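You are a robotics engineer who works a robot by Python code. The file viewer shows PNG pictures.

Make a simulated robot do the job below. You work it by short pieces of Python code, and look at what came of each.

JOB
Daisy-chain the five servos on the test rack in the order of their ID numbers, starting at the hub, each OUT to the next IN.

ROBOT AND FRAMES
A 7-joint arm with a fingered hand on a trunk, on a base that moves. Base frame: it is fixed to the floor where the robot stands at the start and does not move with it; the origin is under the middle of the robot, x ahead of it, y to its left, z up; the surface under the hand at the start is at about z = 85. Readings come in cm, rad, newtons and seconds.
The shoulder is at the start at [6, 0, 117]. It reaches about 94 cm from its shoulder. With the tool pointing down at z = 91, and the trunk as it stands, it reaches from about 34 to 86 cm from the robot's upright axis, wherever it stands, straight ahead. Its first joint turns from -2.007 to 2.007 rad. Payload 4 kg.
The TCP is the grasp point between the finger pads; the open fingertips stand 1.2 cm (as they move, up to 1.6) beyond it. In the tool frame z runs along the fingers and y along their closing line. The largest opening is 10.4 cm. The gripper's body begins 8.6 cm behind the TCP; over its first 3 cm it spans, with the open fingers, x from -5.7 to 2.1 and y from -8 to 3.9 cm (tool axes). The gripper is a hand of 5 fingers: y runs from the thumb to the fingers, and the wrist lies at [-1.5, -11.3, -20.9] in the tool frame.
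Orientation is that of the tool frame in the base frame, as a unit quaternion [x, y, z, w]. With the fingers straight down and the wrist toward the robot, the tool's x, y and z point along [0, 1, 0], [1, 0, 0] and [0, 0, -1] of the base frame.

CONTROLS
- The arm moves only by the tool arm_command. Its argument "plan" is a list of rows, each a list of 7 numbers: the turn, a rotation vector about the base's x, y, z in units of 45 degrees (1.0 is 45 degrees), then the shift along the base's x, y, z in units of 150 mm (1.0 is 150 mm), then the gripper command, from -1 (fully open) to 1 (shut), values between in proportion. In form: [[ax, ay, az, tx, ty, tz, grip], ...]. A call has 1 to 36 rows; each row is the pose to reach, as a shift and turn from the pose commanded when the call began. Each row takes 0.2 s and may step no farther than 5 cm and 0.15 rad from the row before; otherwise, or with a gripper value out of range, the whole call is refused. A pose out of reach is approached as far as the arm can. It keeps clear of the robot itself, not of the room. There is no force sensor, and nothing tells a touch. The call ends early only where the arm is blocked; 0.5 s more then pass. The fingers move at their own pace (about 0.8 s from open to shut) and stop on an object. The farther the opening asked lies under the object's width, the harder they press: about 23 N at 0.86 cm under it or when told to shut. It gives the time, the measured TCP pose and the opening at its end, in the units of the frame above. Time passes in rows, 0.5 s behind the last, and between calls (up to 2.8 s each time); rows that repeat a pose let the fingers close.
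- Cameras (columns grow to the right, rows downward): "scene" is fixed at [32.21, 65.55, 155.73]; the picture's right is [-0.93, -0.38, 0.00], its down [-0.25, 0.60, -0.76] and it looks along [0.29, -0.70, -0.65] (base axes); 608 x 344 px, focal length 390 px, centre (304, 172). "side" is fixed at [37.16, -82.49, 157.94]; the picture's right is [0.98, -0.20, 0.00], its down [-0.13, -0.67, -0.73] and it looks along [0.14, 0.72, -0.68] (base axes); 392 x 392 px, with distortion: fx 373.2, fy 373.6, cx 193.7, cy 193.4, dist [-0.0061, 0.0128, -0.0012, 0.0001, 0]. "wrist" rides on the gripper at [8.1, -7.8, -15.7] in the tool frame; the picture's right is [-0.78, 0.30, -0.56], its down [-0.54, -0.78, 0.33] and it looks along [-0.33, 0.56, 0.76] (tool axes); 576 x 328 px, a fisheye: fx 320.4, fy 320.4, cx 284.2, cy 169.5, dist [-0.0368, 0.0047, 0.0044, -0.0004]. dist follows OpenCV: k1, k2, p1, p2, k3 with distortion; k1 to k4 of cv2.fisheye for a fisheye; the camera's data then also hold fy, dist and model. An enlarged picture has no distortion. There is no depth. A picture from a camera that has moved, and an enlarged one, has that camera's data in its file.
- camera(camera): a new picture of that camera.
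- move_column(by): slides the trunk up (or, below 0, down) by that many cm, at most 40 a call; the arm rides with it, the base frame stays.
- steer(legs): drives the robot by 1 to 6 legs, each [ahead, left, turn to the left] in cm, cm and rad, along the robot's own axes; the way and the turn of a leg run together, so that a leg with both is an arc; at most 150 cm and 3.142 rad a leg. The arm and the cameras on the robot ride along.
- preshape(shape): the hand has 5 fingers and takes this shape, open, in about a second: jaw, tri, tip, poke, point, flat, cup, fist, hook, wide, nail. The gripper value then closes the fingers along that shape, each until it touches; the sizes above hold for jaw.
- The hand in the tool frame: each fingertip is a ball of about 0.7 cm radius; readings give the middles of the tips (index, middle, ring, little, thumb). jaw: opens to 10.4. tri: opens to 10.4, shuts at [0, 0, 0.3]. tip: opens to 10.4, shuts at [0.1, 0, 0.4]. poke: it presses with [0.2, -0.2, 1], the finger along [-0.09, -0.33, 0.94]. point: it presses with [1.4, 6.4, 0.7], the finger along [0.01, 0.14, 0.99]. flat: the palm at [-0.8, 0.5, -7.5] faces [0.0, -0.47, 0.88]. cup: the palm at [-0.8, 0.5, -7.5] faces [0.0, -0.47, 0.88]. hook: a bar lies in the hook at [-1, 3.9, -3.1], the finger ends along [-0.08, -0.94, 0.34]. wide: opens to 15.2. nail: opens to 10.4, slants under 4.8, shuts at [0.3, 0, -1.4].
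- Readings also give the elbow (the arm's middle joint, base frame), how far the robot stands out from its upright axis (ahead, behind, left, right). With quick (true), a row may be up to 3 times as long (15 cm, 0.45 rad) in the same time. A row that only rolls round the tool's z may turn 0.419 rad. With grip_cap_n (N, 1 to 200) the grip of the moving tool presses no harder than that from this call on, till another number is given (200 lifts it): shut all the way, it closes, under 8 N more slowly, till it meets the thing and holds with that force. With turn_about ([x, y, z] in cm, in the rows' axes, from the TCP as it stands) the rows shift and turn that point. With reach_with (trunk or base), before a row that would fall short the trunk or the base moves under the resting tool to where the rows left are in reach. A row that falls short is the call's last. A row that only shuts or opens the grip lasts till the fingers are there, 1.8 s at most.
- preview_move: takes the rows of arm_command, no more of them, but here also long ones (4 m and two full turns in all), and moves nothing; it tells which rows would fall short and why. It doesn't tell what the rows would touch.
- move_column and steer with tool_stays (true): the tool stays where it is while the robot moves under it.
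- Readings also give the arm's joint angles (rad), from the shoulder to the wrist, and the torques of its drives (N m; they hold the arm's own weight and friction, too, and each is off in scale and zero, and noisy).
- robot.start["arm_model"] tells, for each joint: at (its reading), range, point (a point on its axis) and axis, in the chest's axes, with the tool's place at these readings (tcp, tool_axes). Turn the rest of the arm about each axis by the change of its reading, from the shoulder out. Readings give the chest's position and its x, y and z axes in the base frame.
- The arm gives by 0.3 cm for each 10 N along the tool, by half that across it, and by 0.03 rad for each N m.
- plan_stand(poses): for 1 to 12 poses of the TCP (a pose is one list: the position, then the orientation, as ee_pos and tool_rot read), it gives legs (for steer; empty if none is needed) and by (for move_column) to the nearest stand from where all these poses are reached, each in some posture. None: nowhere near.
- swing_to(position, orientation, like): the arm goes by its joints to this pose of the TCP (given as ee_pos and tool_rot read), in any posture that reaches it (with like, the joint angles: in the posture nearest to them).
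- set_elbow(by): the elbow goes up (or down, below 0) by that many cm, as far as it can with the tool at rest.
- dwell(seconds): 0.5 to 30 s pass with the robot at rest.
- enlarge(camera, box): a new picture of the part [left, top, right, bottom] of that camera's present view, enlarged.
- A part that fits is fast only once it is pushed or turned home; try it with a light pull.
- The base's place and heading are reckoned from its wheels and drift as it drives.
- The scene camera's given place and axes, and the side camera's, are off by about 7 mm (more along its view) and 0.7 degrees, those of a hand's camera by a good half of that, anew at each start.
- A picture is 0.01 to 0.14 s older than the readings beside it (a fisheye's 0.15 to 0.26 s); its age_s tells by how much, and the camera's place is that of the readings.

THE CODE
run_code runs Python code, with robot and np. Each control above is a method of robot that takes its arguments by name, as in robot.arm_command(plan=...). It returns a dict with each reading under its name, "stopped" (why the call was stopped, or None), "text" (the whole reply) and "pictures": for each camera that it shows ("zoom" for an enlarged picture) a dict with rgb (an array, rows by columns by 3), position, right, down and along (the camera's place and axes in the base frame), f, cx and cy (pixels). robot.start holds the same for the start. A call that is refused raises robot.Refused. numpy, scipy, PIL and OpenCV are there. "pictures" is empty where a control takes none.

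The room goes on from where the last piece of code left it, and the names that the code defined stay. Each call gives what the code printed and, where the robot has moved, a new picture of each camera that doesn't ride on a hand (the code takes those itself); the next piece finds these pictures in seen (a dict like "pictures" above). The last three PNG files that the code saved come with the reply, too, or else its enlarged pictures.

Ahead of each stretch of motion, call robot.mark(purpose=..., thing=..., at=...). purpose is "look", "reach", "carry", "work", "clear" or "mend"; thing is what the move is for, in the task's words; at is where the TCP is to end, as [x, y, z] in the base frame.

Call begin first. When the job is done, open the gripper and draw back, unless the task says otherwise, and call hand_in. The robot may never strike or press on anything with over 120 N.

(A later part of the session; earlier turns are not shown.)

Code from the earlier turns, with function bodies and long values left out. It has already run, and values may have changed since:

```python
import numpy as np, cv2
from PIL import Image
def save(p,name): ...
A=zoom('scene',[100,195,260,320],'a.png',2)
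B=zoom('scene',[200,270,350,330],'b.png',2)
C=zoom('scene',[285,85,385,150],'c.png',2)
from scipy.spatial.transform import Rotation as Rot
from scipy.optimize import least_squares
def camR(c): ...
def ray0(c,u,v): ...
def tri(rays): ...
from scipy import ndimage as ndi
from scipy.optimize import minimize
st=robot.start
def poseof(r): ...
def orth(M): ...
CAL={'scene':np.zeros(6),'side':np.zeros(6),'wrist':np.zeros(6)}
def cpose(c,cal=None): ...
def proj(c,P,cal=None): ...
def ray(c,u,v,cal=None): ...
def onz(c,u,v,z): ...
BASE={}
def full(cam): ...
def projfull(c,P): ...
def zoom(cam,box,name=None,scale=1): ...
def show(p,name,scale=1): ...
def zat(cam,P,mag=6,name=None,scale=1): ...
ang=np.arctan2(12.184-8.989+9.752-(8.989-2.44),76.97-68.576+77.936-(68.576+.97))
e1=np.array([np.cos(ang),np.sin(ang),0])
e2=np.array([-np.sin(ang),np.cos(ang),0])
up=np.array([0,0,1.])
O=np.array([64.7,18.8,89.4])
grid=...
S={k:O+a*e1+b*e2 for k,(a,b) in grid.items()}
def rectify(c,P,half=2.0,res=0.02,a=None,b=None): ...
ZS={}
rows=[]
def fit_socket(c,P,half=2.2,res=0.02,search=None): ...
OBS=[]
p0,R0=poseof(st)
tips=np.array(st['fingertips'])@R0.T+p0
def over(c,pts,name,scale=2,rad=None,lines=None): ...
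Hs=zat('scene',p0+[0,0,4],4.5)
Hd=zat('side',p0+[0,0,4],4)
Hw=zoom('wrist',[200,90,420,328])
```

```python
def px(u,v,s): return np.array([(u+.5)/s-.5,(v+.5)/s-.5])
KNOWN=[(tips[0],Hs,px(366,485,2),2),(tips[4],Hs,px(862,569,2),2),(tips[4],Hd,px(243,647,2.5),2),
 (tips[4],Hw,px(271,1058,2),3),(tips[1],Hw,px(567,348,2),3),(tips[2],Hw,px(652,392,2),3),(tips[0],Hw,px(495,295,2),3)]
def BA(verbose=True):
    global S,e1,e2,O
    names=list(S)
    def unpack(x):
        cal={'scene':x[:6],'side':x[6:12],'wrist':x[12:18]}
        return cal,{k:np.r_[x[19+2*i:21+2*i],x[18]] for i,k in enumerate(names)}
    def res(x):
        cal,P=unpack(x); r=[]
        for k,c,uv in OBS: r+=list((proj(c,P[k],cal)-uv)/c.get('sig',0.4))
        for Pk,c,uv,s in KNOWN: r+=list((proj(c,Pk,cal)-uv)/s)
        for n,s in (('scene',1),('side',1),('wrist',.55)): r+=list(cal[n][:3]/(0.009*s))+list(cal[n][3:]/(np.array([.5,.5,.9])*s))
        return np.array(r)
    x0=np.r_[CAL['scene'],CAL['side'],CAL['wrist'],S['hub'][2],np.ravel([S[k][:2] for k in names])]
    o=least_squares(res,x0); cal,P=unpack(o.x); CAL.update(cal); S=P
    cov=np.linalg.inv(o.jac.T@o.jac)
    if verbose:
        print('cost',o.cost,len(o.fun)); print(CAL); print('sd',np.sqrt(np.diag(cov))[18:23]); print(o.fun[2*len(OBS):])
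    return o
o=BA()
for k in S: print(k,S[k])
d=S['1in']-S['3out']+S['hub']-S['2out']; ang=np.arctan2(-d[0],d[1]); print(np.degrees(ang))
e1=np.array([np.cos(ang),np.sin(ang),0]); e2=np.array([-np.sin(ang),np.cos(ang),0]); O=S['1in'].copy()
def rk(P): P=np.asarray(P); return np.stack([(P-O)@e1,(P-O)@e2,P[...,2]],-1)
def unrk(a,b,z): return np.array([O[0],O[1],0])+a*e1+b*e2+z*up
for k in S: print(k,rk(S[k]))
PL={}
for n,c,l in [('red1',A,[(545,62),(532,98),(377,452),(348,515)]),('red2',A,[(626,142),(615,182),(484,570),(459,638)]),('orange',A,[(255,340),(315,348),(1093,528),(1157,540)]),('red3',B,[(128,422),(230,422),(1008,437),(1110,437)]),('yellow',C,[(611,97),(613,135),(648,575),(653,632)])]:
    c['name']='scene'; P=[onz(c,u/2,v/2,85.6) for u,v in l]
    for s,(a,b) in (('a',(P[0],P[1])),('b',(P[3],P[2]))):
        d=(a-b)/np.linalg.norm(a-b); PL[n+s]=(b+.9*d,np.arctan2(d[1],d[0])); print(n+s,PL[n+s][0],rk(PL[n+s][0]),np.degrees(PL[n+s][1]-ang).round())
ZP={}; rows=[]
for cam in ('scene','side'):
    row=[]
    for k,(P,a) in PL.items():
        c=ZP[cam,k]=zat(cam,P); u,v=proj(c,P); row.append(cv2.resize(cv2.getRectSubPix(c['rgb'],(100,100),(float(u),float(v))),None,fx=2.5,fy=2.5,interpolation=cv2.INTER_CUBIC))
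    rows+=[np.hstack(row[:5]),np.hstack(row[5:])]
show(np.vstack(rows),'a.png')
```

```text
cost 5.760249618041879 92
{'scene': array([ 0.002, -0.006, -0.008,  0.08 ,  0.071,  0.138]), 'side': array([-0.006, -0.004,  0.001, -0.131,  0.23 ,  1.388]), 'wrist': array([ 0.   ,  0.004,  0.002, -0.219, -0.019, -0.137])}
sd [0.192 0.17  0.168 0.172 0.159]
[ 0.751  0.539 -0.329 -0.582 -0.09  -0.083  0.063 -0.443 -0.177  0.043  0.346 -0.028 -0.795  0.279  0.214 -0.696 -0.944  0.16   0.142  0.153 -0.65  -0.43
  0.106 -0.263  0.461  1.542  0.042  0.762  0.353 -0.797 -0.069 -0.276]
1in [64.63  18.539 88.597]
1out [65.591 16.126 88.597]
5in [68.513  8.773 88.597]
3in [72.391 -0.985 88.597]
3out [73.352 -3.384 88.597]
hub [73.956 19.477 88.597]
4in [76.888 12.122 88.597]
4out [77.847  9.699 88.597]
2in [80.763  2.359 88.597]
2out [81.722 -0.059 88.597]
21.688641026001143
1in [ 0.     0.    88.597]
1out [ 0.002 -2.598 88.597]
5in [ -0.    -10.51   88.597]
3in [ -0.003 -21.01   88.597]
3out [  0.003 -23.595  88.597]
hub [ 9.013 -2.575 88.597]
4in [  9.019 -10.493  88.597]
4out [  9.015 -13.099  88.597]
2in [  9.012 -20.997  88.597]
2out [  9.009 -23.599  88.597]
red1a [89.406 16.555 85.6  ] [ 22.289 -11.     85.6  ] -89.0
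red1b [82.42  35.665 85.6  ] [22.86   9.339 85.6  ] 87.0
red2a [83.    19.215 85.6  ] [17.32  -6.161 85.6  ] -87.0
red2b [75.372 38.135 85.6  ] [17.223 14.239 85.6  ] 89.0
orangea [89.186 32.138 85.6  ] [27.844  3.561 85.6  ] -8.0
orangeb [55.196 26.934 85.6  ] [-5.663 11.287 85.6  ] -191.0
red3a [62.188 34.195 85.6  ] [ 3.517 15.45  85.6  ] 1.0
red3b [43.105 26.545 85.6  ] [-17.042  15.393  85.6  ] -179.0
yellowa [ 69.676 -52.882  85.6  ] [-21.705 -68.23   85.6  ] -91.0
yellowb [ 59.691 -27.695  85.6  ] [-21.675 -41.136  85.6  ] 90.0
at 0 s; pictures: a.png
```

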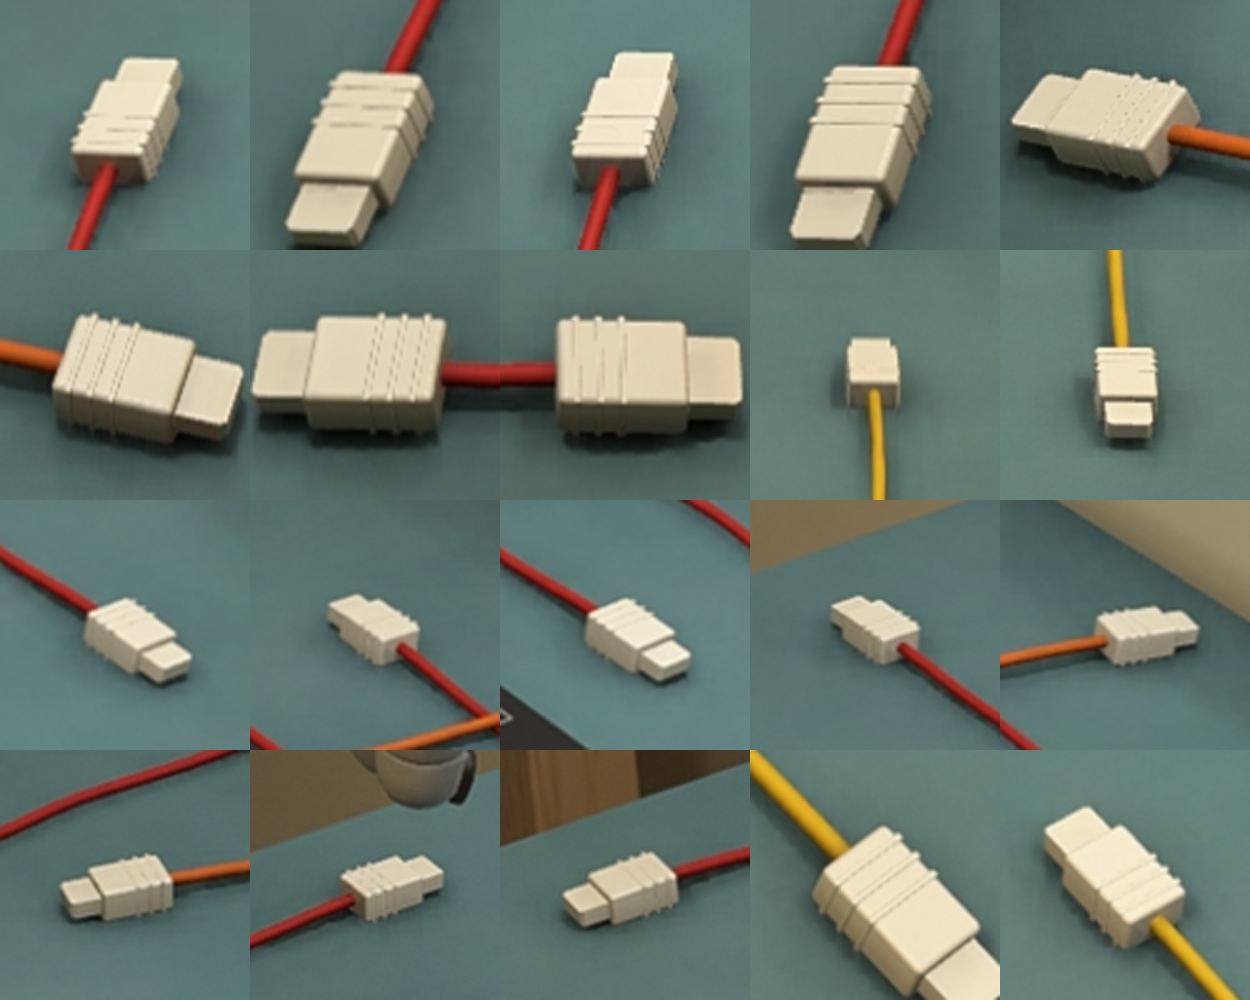

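```python
from scipy.spatial import ConvexHull
# plug frame: x = nose direction, y = width, z = thickness; origin = middle of the body
DIM=np.array([1.8,1.3,0.85,0.75,0.98,0.46])
def boxes(dim):
    L,W,T,l,w,t=dim
    def rbox(x0,x1,W,T,b):
        V=[]
        for sx,x in ((-1,x0),(1,x1)):
            for sy in (-1,1):
                for sz in (-1,1):
                    c=np.array([x,sy*W/2,sz*T/2]); s=np.array([sx,sy,sz])
                    for k in range(3):
                        m=np.ones(3); m[k]=0; V.append(c-b*s*m)
        return np.array(V)
    return [rbox(-L/2,L/2,W,T,.05),rbox(L/2-.2,L/2+l,w,t,.04)]
def sil(c,p,R,dim,step=2.0):
    Vs=boxes(dim); uv=[proj(c,V@R.T+p) for V in Vs]; H=[ConvexHull(u) for u in uv]; out=[]
    for b in range(2):
        v=H[b].vertices
        for i,j in zip(v,np.roll(v,-1)):
            d=uv[b][j]-uv[b][i]; Ln=np.linalg.norm(d)
            if Ln<4: continue
            n=np.array([d[1],-d[0]])/Ln; m=max(1,int(Ln/step))
            for t in (np.arange(m)+.5)/m:
                q=uv[b][i]+t*d
                if (H[1-b].equations[:,:2]@q+H[1-b].equations[:,2]).max()<1.5: continue
                out.append((b,i,j,t,q,n))
    return out
def creamness(rgb):
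    x=rgb.astype(np.float32)+4; r,g,b=x[...,0],x[...,1],x[...,2]
    return r,g/r,b/r
def edges(c,p,R,dim,rng,occ=None):
    s=sil(c,p,R,dim)
    if not s: return []
    if 'lab' not in c: c['lab']=ndi.gaussian_filter(cv2.cvtColor(c['rgb'].astype(np.float32)/255,cv2.COLOR_RGB2Lab),(0.6,0.6,0))
    o,_=cpose(c); ppc=c['f']/np.linalg.norm(p-o); rp=max(2,rng*ppc)
    ts=np.arange(-rp-3,rp+3.01,0.25); out=[]; Vs=boxes(dim); h,w=c['rgb'].shape[:2]
    for b,i,j,t,q,n in s:
        if not(4<q[0]<w-4 and 4<q[1]<h-4): continue
        X=(Vs[b][i]*(1-t)+Vs[b][j]*t)
        if occ is not None and occ(o,R@X+p): continue
        pts=q+ts[:,None]*n
        pr=np.stack([ndi.map_coordinates(c['lab'][...,k],[pts[:,1],pts[:,0]],order=1,mode='nearest') for k in range(3)],1)
        k=max(4,int(4*ppc/60)); g=(pr[2*k:]-pr[:-2*k]); tt=ts[k:-k]
        sc=np.sqrt((0.5*np.minimum(g[:,0],0.3*np.abs(g[:,0])))**2+(1.5*g[:,1])**2+(1.5*g[:,2])**2)
        ins=pr[np.maximum(np.arange(len(tt))-3,0)]; outs=pr[np.minimum(np.arange(len(tt))+2*k+3,len(ts)-1)]
        cr=lambda a:(a[:,1]>-4.5)&(a[:,1]<9)&(a[:,2]>5)&(a[:,2]<28)&(a[:,0]>c.get('Lmin',22))
        sc=sc*cr(ins)*np.where(cr(outs)&(outs[:,0]>0.7*ins[:,0]),0.3,1)*(np.abs(tt)<=rp)*np.exp(-0.5*(tt/(1.5*rp))**2)
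        m=sc.argmax()
        if sc[m]>4: out.append((b,i,j,t,q+tt[m]*n,n,ppc))
    return out
def fitplug(cs,p,R,dim=None,mode='free',rngs=(.4,.25,.12,.08),occ=None,prior=None,ret=False):
    dim=DIM if dim is None else dim; p=np.array(p,float); R=R.copy(); p_0,R_0=p.copy(),R.copy()
    for rg in rngs:
        Es=[edges(c,p,R,dim,rg,occ) for c in cs]; Vs=boxes(dim); data=[]
        for c,E_ in zip(cs,Es):
            if E_: data.append((c,np.array([Vs[b][i]*(1-t)+Vs[b][j]*t for b,i,j,t,*_ in E_]),np.array([e[4] for e in E_]),np.array([e[5] for e in E_]),E_[0][6]))
        def ap(x):
            if mode=='flat': return p+[x[0],x[1],x[2]],Rot.from_rotvec([0,0,x[3]]).as_matrix()@R
            if mode=='table': return p+[x[0],x[1],0],Rot.from_rotvec([0,0,x[2]]).as_matrix()@R
            return p+x[:3],Rot.from_rotvec(x[3:]).as_matrix()@R
        def res(x):
            pp,RR=ap(x); r=[((proj(c,X@RR.T+pp)-Q)*N).sum(1)/max(1,ppc/40) for c,X,Q,N,ppc in data]
            pr=prior or (1.0,0.5)
            return np.concatenate(r+[(pp-p_0)/pr[0],Rot.from_matrix(RR@R_0.T).as_rotvec()/pr[1]])
        o=least_squares(res,np.zeros({'flat':4,'table':3,'free':6}[mode]),loss='cauchy',f_scale=max(.6,rg*6)); p,R=ap(o.x)
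    info=dict(n=[len(e) for e in Es],rms=float(np.median(np.abs(o.fun))))
    if ret: return p,R,info,Es
    return p,R,info
def wire(p,R,dim=None):
    L,W,T,l,w,t=DIM if dim is None else dim; out=[]
    for x0,x1,a,b in ((-L/2,L/2,W,T),(L/2,L/2+l,w,t)):
        cs=[(-a/2,-b/2),(a/2,-b/2),(a/2,b/2),(-a/2,b/2)]
        for i in range(4):
            u,v=cs[i],cs[(i+1)%4]
            out+=[((x0,*u),(x1,*u)),((x0,*u),(x0,*v)),((x1,*u),(x1,*v))]
    return [(R@np.array(a)+p,R@np.array(b)+p) for a,b in out]
def crop(c,P,halfcm,size=400,lines=None,pts=(),rad=None):
    o,Rc=cpose(c); hp=halfcm*c['f']/((P-o)@Rc[:,2]); u,v=proj(c,P); s=size/(2*hp)
    M=np.array([[s,0,size/2-s*u],[0,s,size/2-s*v]])
    cc=dict(c); cc['rgb']=cv2.warpAffine(c['rgb'],M,(size,size),flags=cv2.INTER_CUBIC); cc['f']=c['f']*s; cc['cx']=c['cx']*s+M[0,2]; cc['cy']=c['cy']*s+M[1,2]
    return over(cc,pts,None,1,rad,lines)
def Rz(a): return Rot.from_rotvec([0,0,a]).as_matrix()
FP={}
for k,(P,a) in PL.items():
    p,_=tri([ray(ZP['scene',k],*proj(ZP['scene',k],P))]+[(P*[1,1,0]+[0,0,85.2]+np.array([0,0,0]),np.array([1.,0,0]))]) if False else (onz(ZP['scene',k],*proj(ZP['scene',k],P),85.3),0)
    p,R,i=fitplug([ZP['scene',k]],p,Rz(a),mode='table')
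    p,R,i=fitplug([ZP['scene',k],ZP['side',k]],p,R,mode='flat',rngs=(.6,.4,.25,.12,.08)); FP[k]=(p,R); print(k,p,rk(p),np.degrees(np.arctan2(R[1,0],R[0,0])-ang).round(1),i)
rows=[]
for cam in ('scene','side'):
    row=[crop(ZP[cam,k],p,2,250,wire(p,R)) for k,(p,R) in FP.items()]; rows+=[np.hstack(row[:5]),np.hstack(row[5:])]
show(np.vstack(rows),'a.png')
```

```text
red1a [89.606 16.53  85.226] [ 22.465 -11.097  85.226] -92.6 {'n': [56, 53], 'rms': 0.5707714702970668}
red1b [82.667 35.825 85.218] [23.149  9.396 85.218] 89.0 {'n': [77, 45], 'rms': 0.6991481400227244}
red2a [83.182 19.204 85.229] [17.485 -6.238 85.229] -89.8 {'n': [55, 53], 'rms': 0.6407342709684516}
red2b [75.639 38.267 85.215] [17.521 14.263 85.215] 90.9 {'n': [81, 42], 'rms': 0.614287605433946}
orangea [89.321 31.989 85.308] [27.914  3.373 85.308] -12.4 {'n': [67, 46], 'rms': 0.6183187392478409}
orangeb [55.202 26.861 85.279] [-5.685 11.217 85.279] -191.8 {'n': [56, 51], 'rms': 0.5014797016202444}
red3a [62.204 34.034 85.276] [ 3.472 15.295 85.276] -1.5 {'n': [58, 46], 'rms': 0.46021902847333823}
red3b [43.243 26.477 85.26 ] [-16.939  15.28   85.26 ] -178.8 {'n': [63, 57], 'rms': 0.7202217704572038}
yellowa [ 69.893 -53.34   85.338] [-21.673 -68.736  85.338] -91.0 {'n': [37, 90], 'rms': 0.777647046373096}
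yellowb [ 59.705 -27.772  85.238] [-21.69  -41.212  85.238] 88.3 {'n': [48, 69], 'rms': 0.7261270817196616}
at 0 s; pictures: a.png
```

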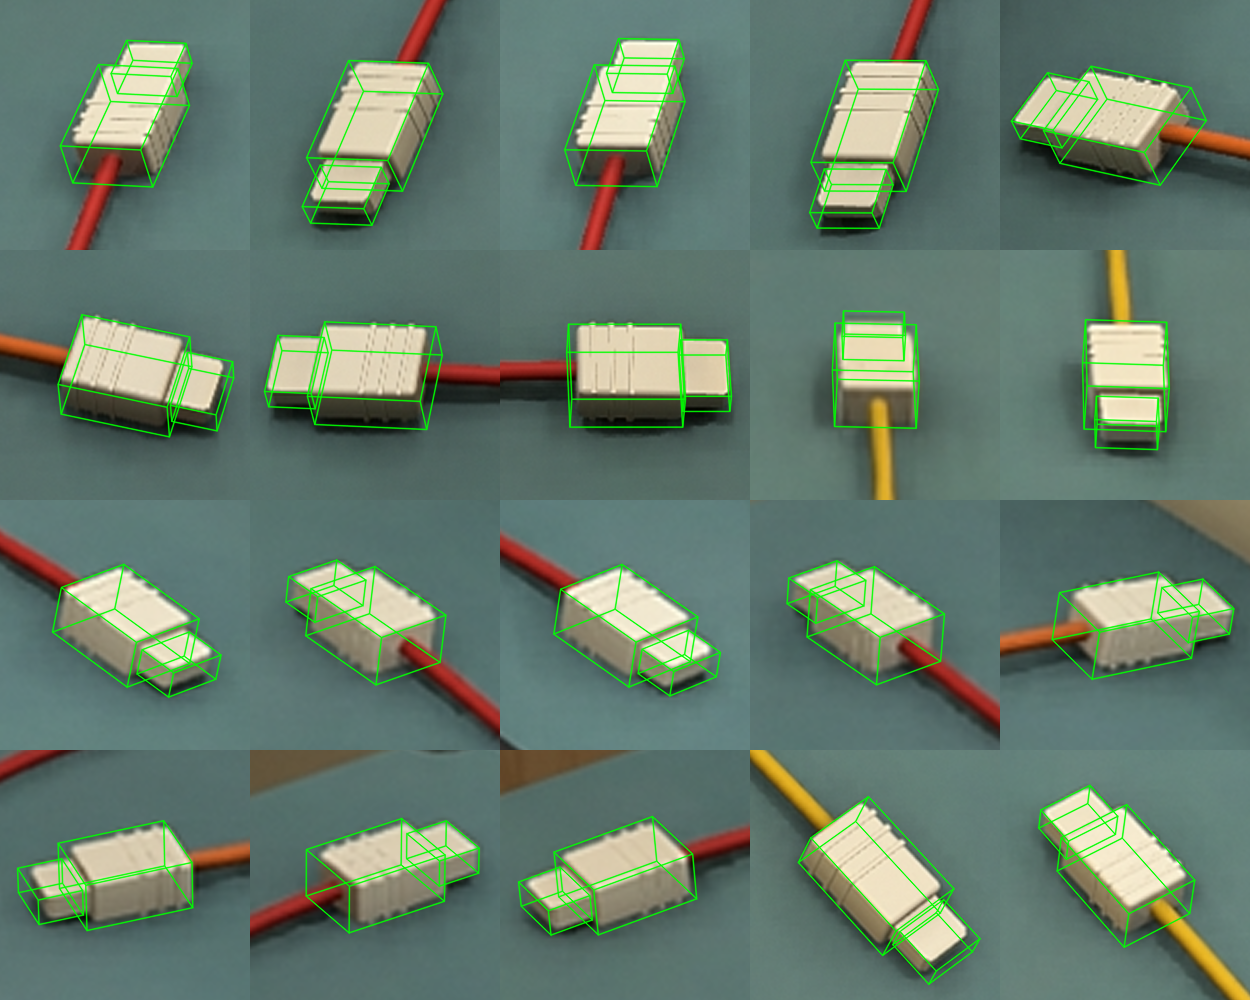

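```python
DIM=np.array([1.7,1.2,0.8,0.72,0.95,0.42])
for k in FP:
    if not k.startswith('yellow') and k not in('red3a','red3b'):
        ZP['wrist',k]=zat('wrist',FP[k][0])
for it in range(4):
    data=[]
    for n,(k,(p,R)) in enumerate(FP.items()):
        cs=[ZP['scene',k],ZP['side',k]]
        p,R,i,Es=fitplug(cs,p,R,mode='flat',rngs=(.15,.1),ret=True); FP[k]=(p,R)
        for c,E_ in zip(cs,Es): data.append((n,c,E_))
    ks=list(FP)
    def res(x):
        Vs=boxes(x[:6]); r=[]
        for n,c,E_ in data:
            p,R=FP[ks[n]]; y=x[6+4*n:10+4*n]; X=np.array([Vs[b][i]*(1-t)+Vs[b][j]*t for b,i,j,t,*_ in E_])
            r.append(((proj(c,X@(Rz(y[3])@R).T+p+y[:3])-np.array([e[4] for e in E_]))*np.array([e[5] for e in E_])).sum(1))
        return np.concatenate(r)
    o=least_squares(res,np.r_[DIM,np.zeros(40)],loss='cauchy',f_scale=.5); DIM=o.x[:6]; print(DIM,np.median(np.abs(o.fun)))
for k,(p,R) in FP.items():
    p,R,i=fitplug([ZP['scene',k],ZP['side',k]],p,R,mode='flat',rngs=(.15,.1)); FP[k]=(p,R); print(k,p,rk(p),np.degrees(np.arctan2(R[1,0],R[0,0])-ang).round(1),i)
rows=[]
for cam in ('scene','side'):
    row=[crop(ZP[cam,k],p,2,250,wire(p,R)) for k,(p,R) in FP.items()]; rows+=[np.hstack(row[:5]),np.hstack(row[5:])]
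show(np.vstack(rows),'a.png')
show(np.hstack([crop(ZP['wrist',k],p,2,250,wire(p,R)) for k,(p,R) in FP.items() if ('wrist',k) in ZP]),'b.png')
# room geometry
sc=BASE['scene']; sd=BASE['side']
for n,(u,v) in dict(fl=(389,333),bl=(76,328),fr=(358,54),posterfoot=(247,163),standfoot=(180,163),poster2=(260,92),orangegear=(302,214),bluegear=(310,182),ecc=(315,245),ring=(287,143),shaft=(278,120)).items(): print(n,rk(onz(sc,u,v,84.85)))
Pz=zoom('scene',[120,10,400,170],'c.png',2)
```

```text
[1.67  1.19  0.792 0.699 0.927 0.467] 0.23372878184545667
[1.665 1.192 0.786 0.697 0.926 0.477] 0.22685186799250467
[1.662 1.193 0.786 0.698 0.924 0.481] 0.23332870215621224
[1.664 1.193 0.785 0.695 0.924 0.483] 0.23849555617012774
red1a [89.519 16.481 85.33 ] [ 22.367 -11.11   85.33 ] -91.6 {'n': [60, 51], 'rms': 0.03795718152982813}
red1b [82.6   35.776 85.308] [23.068  9.375 85.308] 88.2 {'n': [95, 39], 'rms': 0.2096554069100907}
red2a [83.112 19.15  85.328] [17.4   -6.262 85.328] -89.1 {'n': [63, 51], 'rms': 0.1387884590758136}
red2b [75.569 38.218 85.315] [17.437 14.243 85.315] 90.0 {'n': [98, 39], 'rms': 0.2162207825264873}
orangea [89.433 32.017 85.328] [28.028  3.357 85.328] -11.9 {'n': [82, 42], 'rms': 0.2547950943667788}
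orangeb [55.283 26.817 85.307] [-5.626 11.146 85.307] -193.4 {'n': [80, 52], 'rms': 0.26802897663533853}
red3a [62.318 34.023 85.297] [ 3.574 15.242 85.297] -0.1 {'n': [76, 42], 'rms': 0.21851704929902677}
red3b [43.197 26.404 85.306] [-17.008  15.228  85.306] -180.5 {'n': [67, 54], 'rms': 0.3739043201711088}
yellowa [ 69.848 -53.263  85.304] [-21.686 -68.648  85.304] -90.0 {'n': [35, 107], 'rms': 0.19261491149753476}
yellowb [ 59.668 -27.736  85.345] [-21.712 -41.165  85.345] 89.8 {'n': [47, 73], 'rms': 0.18665849574968293}
fl [-28.277  19.122  84.85 ]
bl [31.08  19.425 84.85 ]
fr [ -33.09  -106.542   84.85 ]
posterfoot [  5.144 -30.829  84.85 ]
standfoot [ 24.356 -30.379  84.85 ]
poster2 [  5.808 -72.164  84.85 ]
orangegear [-11.134 -11.168  84.85 ]
bluegear [-13.015 -23.09   84.85 ]
ecc [-14.351  -1.52   84.85 ]
ring [ -5.817 -40.782  84.85 ]
shaft [ -2.148 -53.552  84.85 ]
at 0 s; pictures: a.png, b.png, c.png
```

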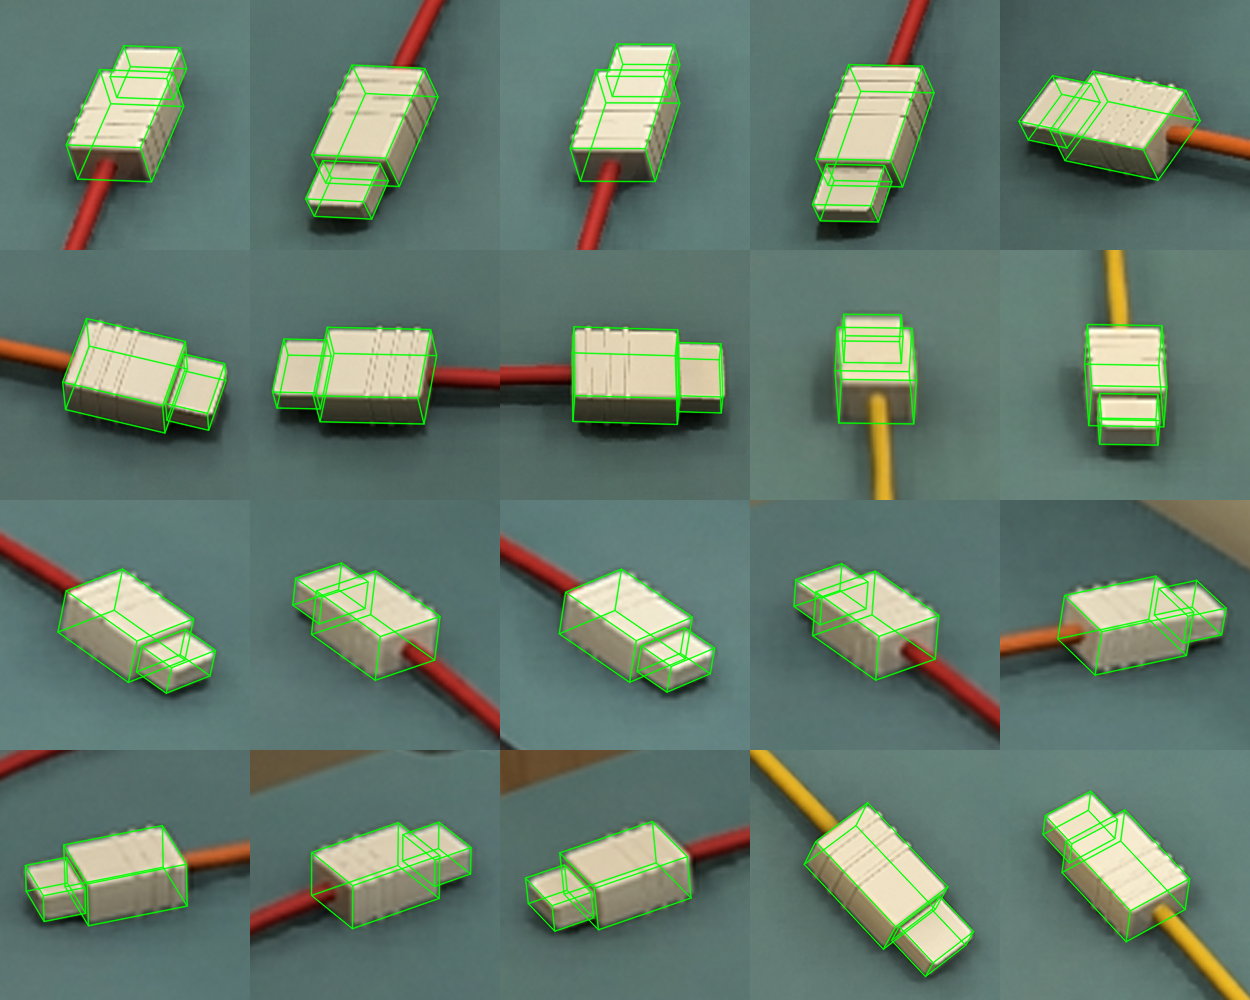

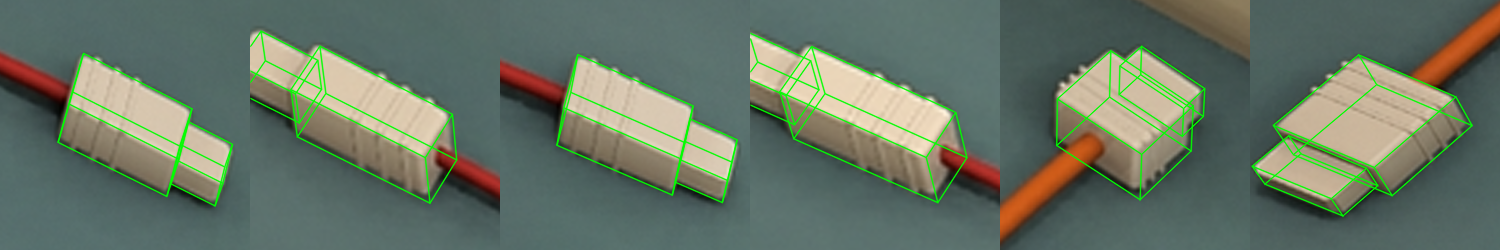

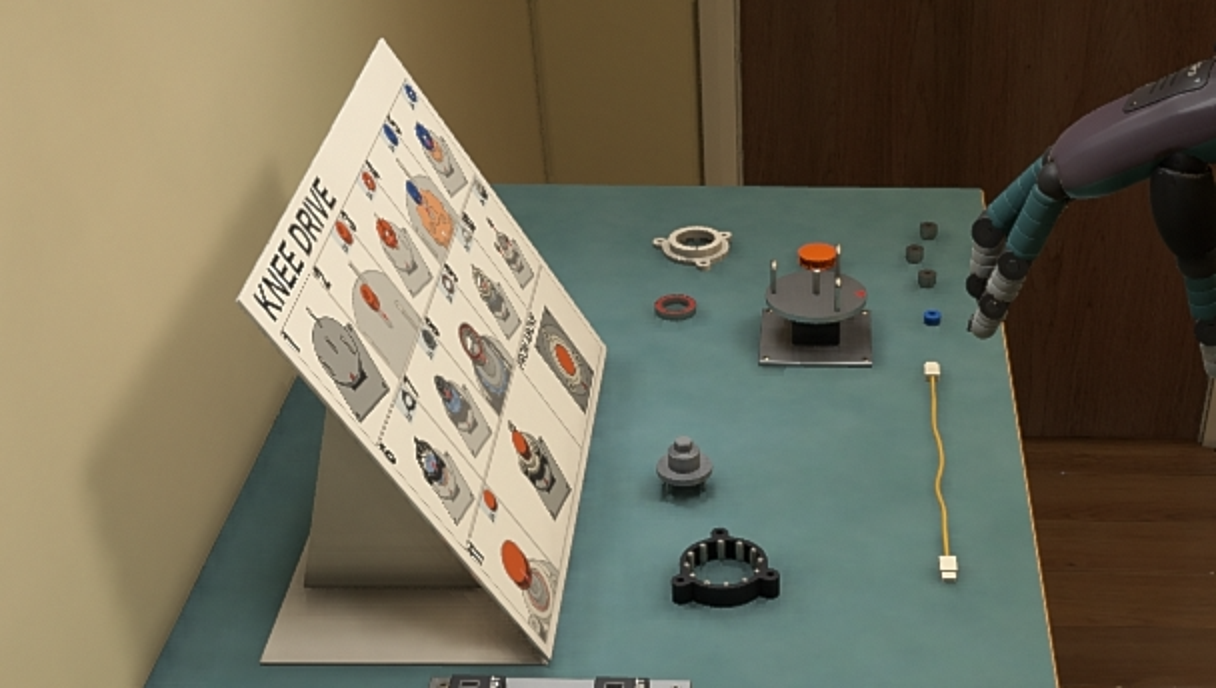

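```python
AM=st['arm_model']; qat=np.array(AM['at']); JR=np.array(AM['range']); JP=np.array(AM['point']); JA=np.array(AM['axis']); JA/=np.linalg.norm(JA,axis=1)[:,None]
TC=np.array(AM['tcp']); TA=orth(np.array(AM['tool_axes']).T)
def fk(q,ch,Rc):
    R=np.eye(3); t=np.zeros(3); P=[];Ax=[]
    for i in range(7):
        P.append(R@JP[i]+t); Ax.append(R@JA[i])
        Ri=Rot.from_rotvec(JA[i]*(q[i]-qat[i])).as_matrix(); t=t+R@(JP[i]-Ri@JP[i]); R=R@Ri
    return Rc@(R@TC+t)+ch, Rc@R@TA, np.array(P)@Rc.T+ch, np.array(Ax)@Rc.T
def ik(p,R,q,ch,Rc,n=150,qn=None):
    q=np.array(q,float)
    for it in range(n):
        pp,RR,P,Ax=fk(q,ch,Rc); e=np.r_[(p-pp)/30,Rot.from_matrix(R@RR.T).as_rotvec()]
        if np.linalg.norm(e)<1e-4 and (qn is None or it>30): break
        J=np.vstack([np.cross(Ax,pp-P).T/30,Ax.T]); Ji=J.T@np.linalg.inv(J@J.T+1e-3*np.eye(6)); dq=Ji@e
        if qn is not None and it<30: dq+=(np.eye(7)-Ji@J)@(qn-q)*0.1
        dq*=min(1,0.3/max(np.abs(dq).max(),1e-9)); q=np.clip(q+dq,JR[:,0],JR[:,1])
    return q,np.linalg.norm(e)
def gripR(Rp,opt,alpha):
    # tool rotation for a plug with frame Rp (x nose, z up when lying); alpha = lean at the pick
    n,u=Rp[:,0],Rp[:,2]; a=np.radians(alpha); z=np.sin(a)*n-np.cos(a)*u; x=np.cos(a)*n+np.sin(a)*u
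    if opt=='B': x=-x
    return np.array([x,np.cross(z,x),z]).T
def insR(opt):
    n=-up; u=e2 if opt=='A' else -e2
    return np.array([n,np.cross(u,n),u]).T
print(gripR(insR('A'),'A',45).T@np.array([e1,e2,up]).T); print(gripR(insR('B'),'B',45).T@np.array([e1,e2,up]).T)
tests=[]
for k,o_ in [('red2a','B'),('red2b','A'),('red1a','B'),('red1b','A'),('orangeb','A'),('orangeb','B'),('orangea','A'),('orangea','B'),('red3a','A'),('red3a','B'),('yellowb','A'),('yellowa','B')]:
    tests.append((k+o_,FP[k][0],gripR(FP[k][1],o_,45)))
for k in ('hub','1in','2out','3out'):
    for o_ in 'AB': tests.append((k+o_,S[k]+up,gripR(insR(o_),o_,45)))
for b in (-22,0):
    for o_ in 'AB': tests.append((f'back{b}{o_}',unrk(24,b,85.5),gripR(Rz(ang),o_,45)))
q0=np.array(st['joint angles'])
print(rk(np.zeros(3)))
for (a,b,hz,hd) in [(-55,-6,117,ang)]:
    ch=unrk(a,b,hz); print(ch)
    for n,p,R in tests:
        q,e=ik(p,R,q0,ch,Rz(hd),qn=np.array([0,.6,0,1.4,0,.5,0])); print(n,q.round(2),round(e,3),rk(fk(q,ch,Rz(hd))[2][3]).round())
full('scene'); zoom('scene',[380,100,608,344],'a.png',1.5); zoom('side',[0,80,260,392],'b.png',2)
```

```text
[[ 0.     0.707 -0.707]
 [ 1.    -0.     0.   ]
 [ 0.    -0.707 -0.707]]
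[[ 0.     0.707  0.707]
 [ 1.    -0.    -0.   ]
 [-0.     0.707 -0.707]]
[-66.906   6.658   0.   ]
[ 15.741  -7.362 117.   ]
red2aB [-0.7   1.49 -0.9   1.15 -0.18  0.36  0.56] 0.0 [-22.  16. 120.]
red2bA [ 0.39  1.53  0.9   1.18  0.22  0.08 -0.47] 0.0 [-17. -19. 119.]
red1aB [-0.47  1.52 -0.8   0.89 -0.3   0.47  0.55] 0.0 [-18.  10. 119.]
red1bA [ 0.33  1.55  0.79  0.91  0.37  0.28 -0.53] 0.0 [-16. -17. 118.]
orangebA [ 0.28  1.41  0.6   1.13  0.23  1.21 -1.2 ] 0.0 [-16. -16. 123.]
orangebB [-0.49  1.5  -0.29  0.64  0.08  1.96  1.84] 0.0 [-18.  10. 119.]
orangeaA [-0.39  1.86  0.89  0.03  1.26 -1.25 -0.47] 0.225 [-18.   7. 107.]
orangeaB [ 0.37  1.61  1.03  0.88 -0.58  0.22 -1.77] 0.0 [-16. -19. 116.]
red3aA [-0.53  1.22  0.27  1.45  1.64 -1.22  0.48] 0.0 [-21.  11. 129.]
red3aB [-1.09  1.56 -1.08  1.81  2.72  1.3  -3.  ] 0.0 [-33.  25. 117.]
yellowbA [ 1.47  1.29  0.34  1.27  0.55  1.18 -1.39] 0.0 [-46. -40. 127.]
yellowaB [ 0.71  1.43 -0.89  1.39  2.48  0.95 -3.  ] 0.0 [-23. -29. 122.]
hubA [-0.97  1.36 -0.96  1.5  -0.12  0.31  0.57] 0.0 [-30.  22. 124.]
hubB [ 0.78  1.27  0.76  1.54  0.92  0.28 -1.21] 0.0 [-25. -30. 127.]
1inA [-1.23  1.34 -1.    1.78 -0.04  0.26  0.62] 0.0 [-38.  26. 125.]
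1inB [ 0.26  0.97  0.    1.88  1.92  0.84 -1.78] 0.0 [-21. -13. 137.]
2outA [-0.54  1.29 -0.9   1.62  0.2  -0.11 -0.05] 0.0 [-20.  11. 127.]
2outB [ 0.93  1.33  0.58  1.13  0.61  0.78 -0.95] 0.0 [-29. -33. 126.]
3outA [-0.58  1.16 -0.82  1.94  0.35 -0.34 -0.26] 0.0 [-22.  11. 131.]
3outB [ 1.1   1.21  0.57  1.46  0.7   0.72 -1.17] 0.0 [-34. -35. 129.]
back-22A [ 0.18  1.34  0.19  1.08  1.29 -0.69  0.06] 0.0 [-16. -12. 125.]
back-22B [ 0.63  1.6   0.74  0.57  0.3   0.9  -2.71] 0.0 [-21. -27. 116.]
back0A [-0.11  1.43  0.39  0.94  1.42 -1.04  0.  ] 0.0 [-15.  -2. 122.]
back0B [ 0.5   1.55  0.96  0.99 -0.02  0.39 -2.42] 0.0 [-18. -23. 118.]
at 0 s; pictures: a.png, b.png
```

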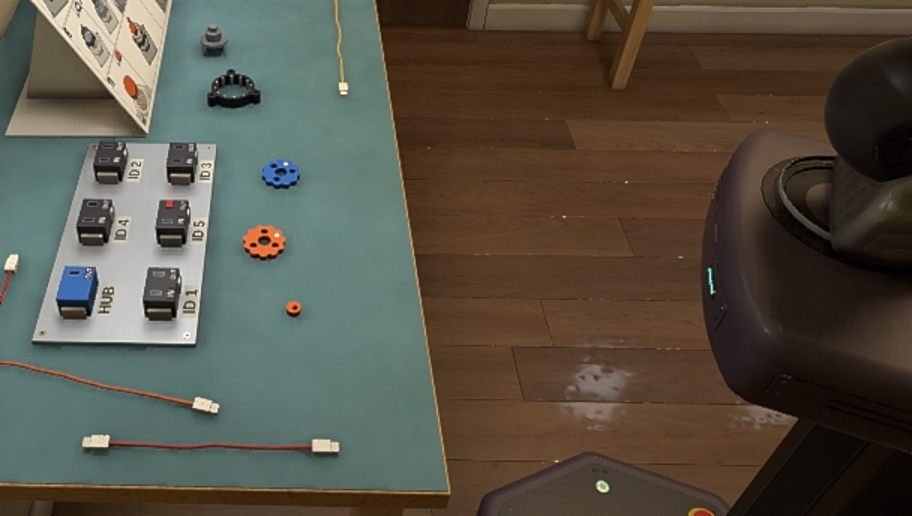

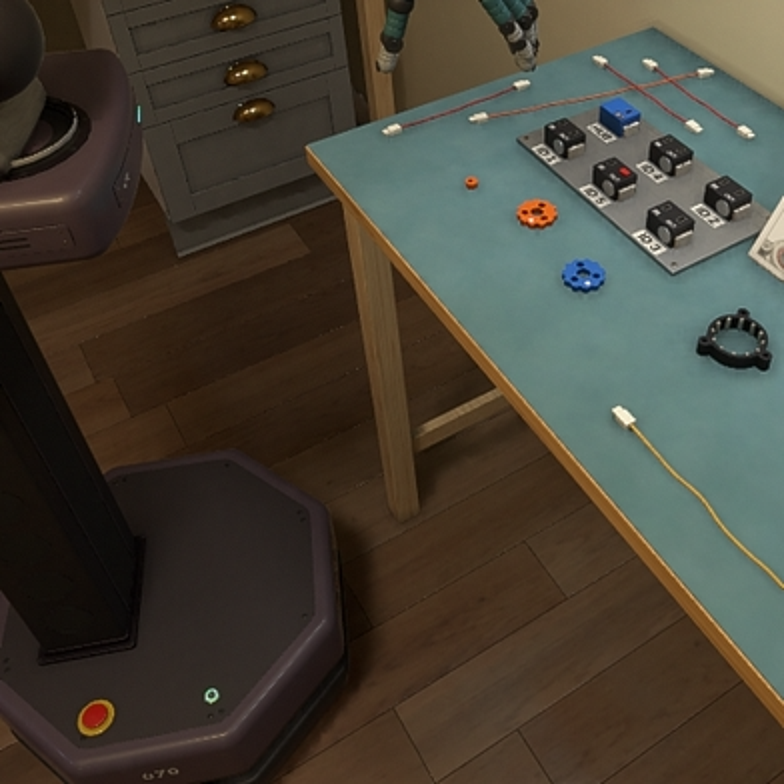

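```python
robot.mark(purpose='reach',thing='first red cable (stand in front of the rack)',at=[63.9,2.7,115.6])
r=robot.steer(legs=[[15.6,-9.8,0.375]]); print(r['text'])
r=robot.preshape(shape='nail'); print(r['text']); LAST=r
```

```text
clock: 1.9
ee_pos: [64.33, 1.82, 115.51]
tool_rot: [0.567, 0.824, -0.001, 0.0]
gripper_width: 10.37
shape: jaw
fingertips: [[0.65, 5.75, 0.33], [-1.1, 5.91, 0.45], [-2.8, 5.92, 0.02], [-4.3, 5.72, -1.89], [0.0, -5.9, 0.24]]
joint angles: [0.108, 0.005, -0.229, 2.025, 0.405, 0.531, -0.627]
joint torques: [-0.22, -9.9, 0.24, -5.92, 0.38, -0.35, 0.01]
elbow: [22.82, -4.71, 152.04]
trunk travel left (down, up): [-75.0, 24.0]
robot x, y, heading: [17.18, -6.31, 0.364]
stands out: [54.8, 27.6, 27.6, 27.6]
chest position: [17.29, -6.56, 116.97]
chest axes: [[0.934, 0.3572, -0.001], [-0.3572, 0.934, -0.0003], [0.0008, 0.0006, 1.0]]
clock: 2.8
ee_pos: [64.3, 1.81, 115.53]
tool_rot: [0.567, 0.824, -0.001, 0.0]
gripper_width: 9.83
shape: nail
fingertips: [[-0.02, 5.85, 0.21], [-0.97, -0.45, -4.52], [-2.44, -0.71, -5.25], [-3.7, -0.99, -5.47], [0.0, -5.9, 0.24]]
joint angles: [0.108, 0.003, -0.229, 2.025, 0.405, 0.531, -0.627]
joint torques: [-0.46, -10.0, 0.15, -6.11, 0.27, -0.36, 0.01]
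elbow: [22.86, -4.56, 152.17]
trunk travel left (down, up): [-75.0, 24.0]
robot x, y, heading: [17.21, -6.33, 0.364]
stands out: [53.9, 27.6, 27.6, 27.6]
chest position: [17.28, -6.57, 116.97]
chest axes: [[0.934, 0.3573, -0.0007], [-0.3573, 0.934, -0.0004], [0.0005, 0.0006, 1.0]]
at 3 s; pictures: scene, side
```

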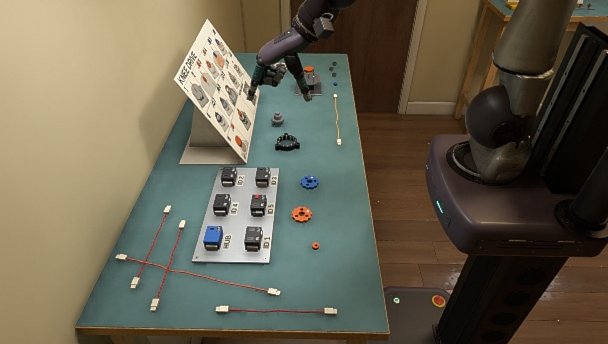

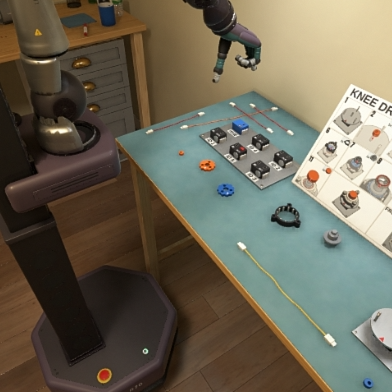

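```python
def fulls():
    for cam in CAL: full(cam)
fulls()
p1,R1=poseof(LAST); tips1=np.array(LAST['fingertips'])@R1.T+p1
Hs1=zat('scene',p1+[-2,0,6],4.0); over(Hs1,tips1,'a.png',2,.7)
Hd1=zat('side',p1+[-2,0,6],4); over(Hd1,tips1,'b.png',2.5,.7)
show(BASE['wrist'],'c.png',2)
```

```text
at 3 s; pictures: a.png, b.png, c.png
```

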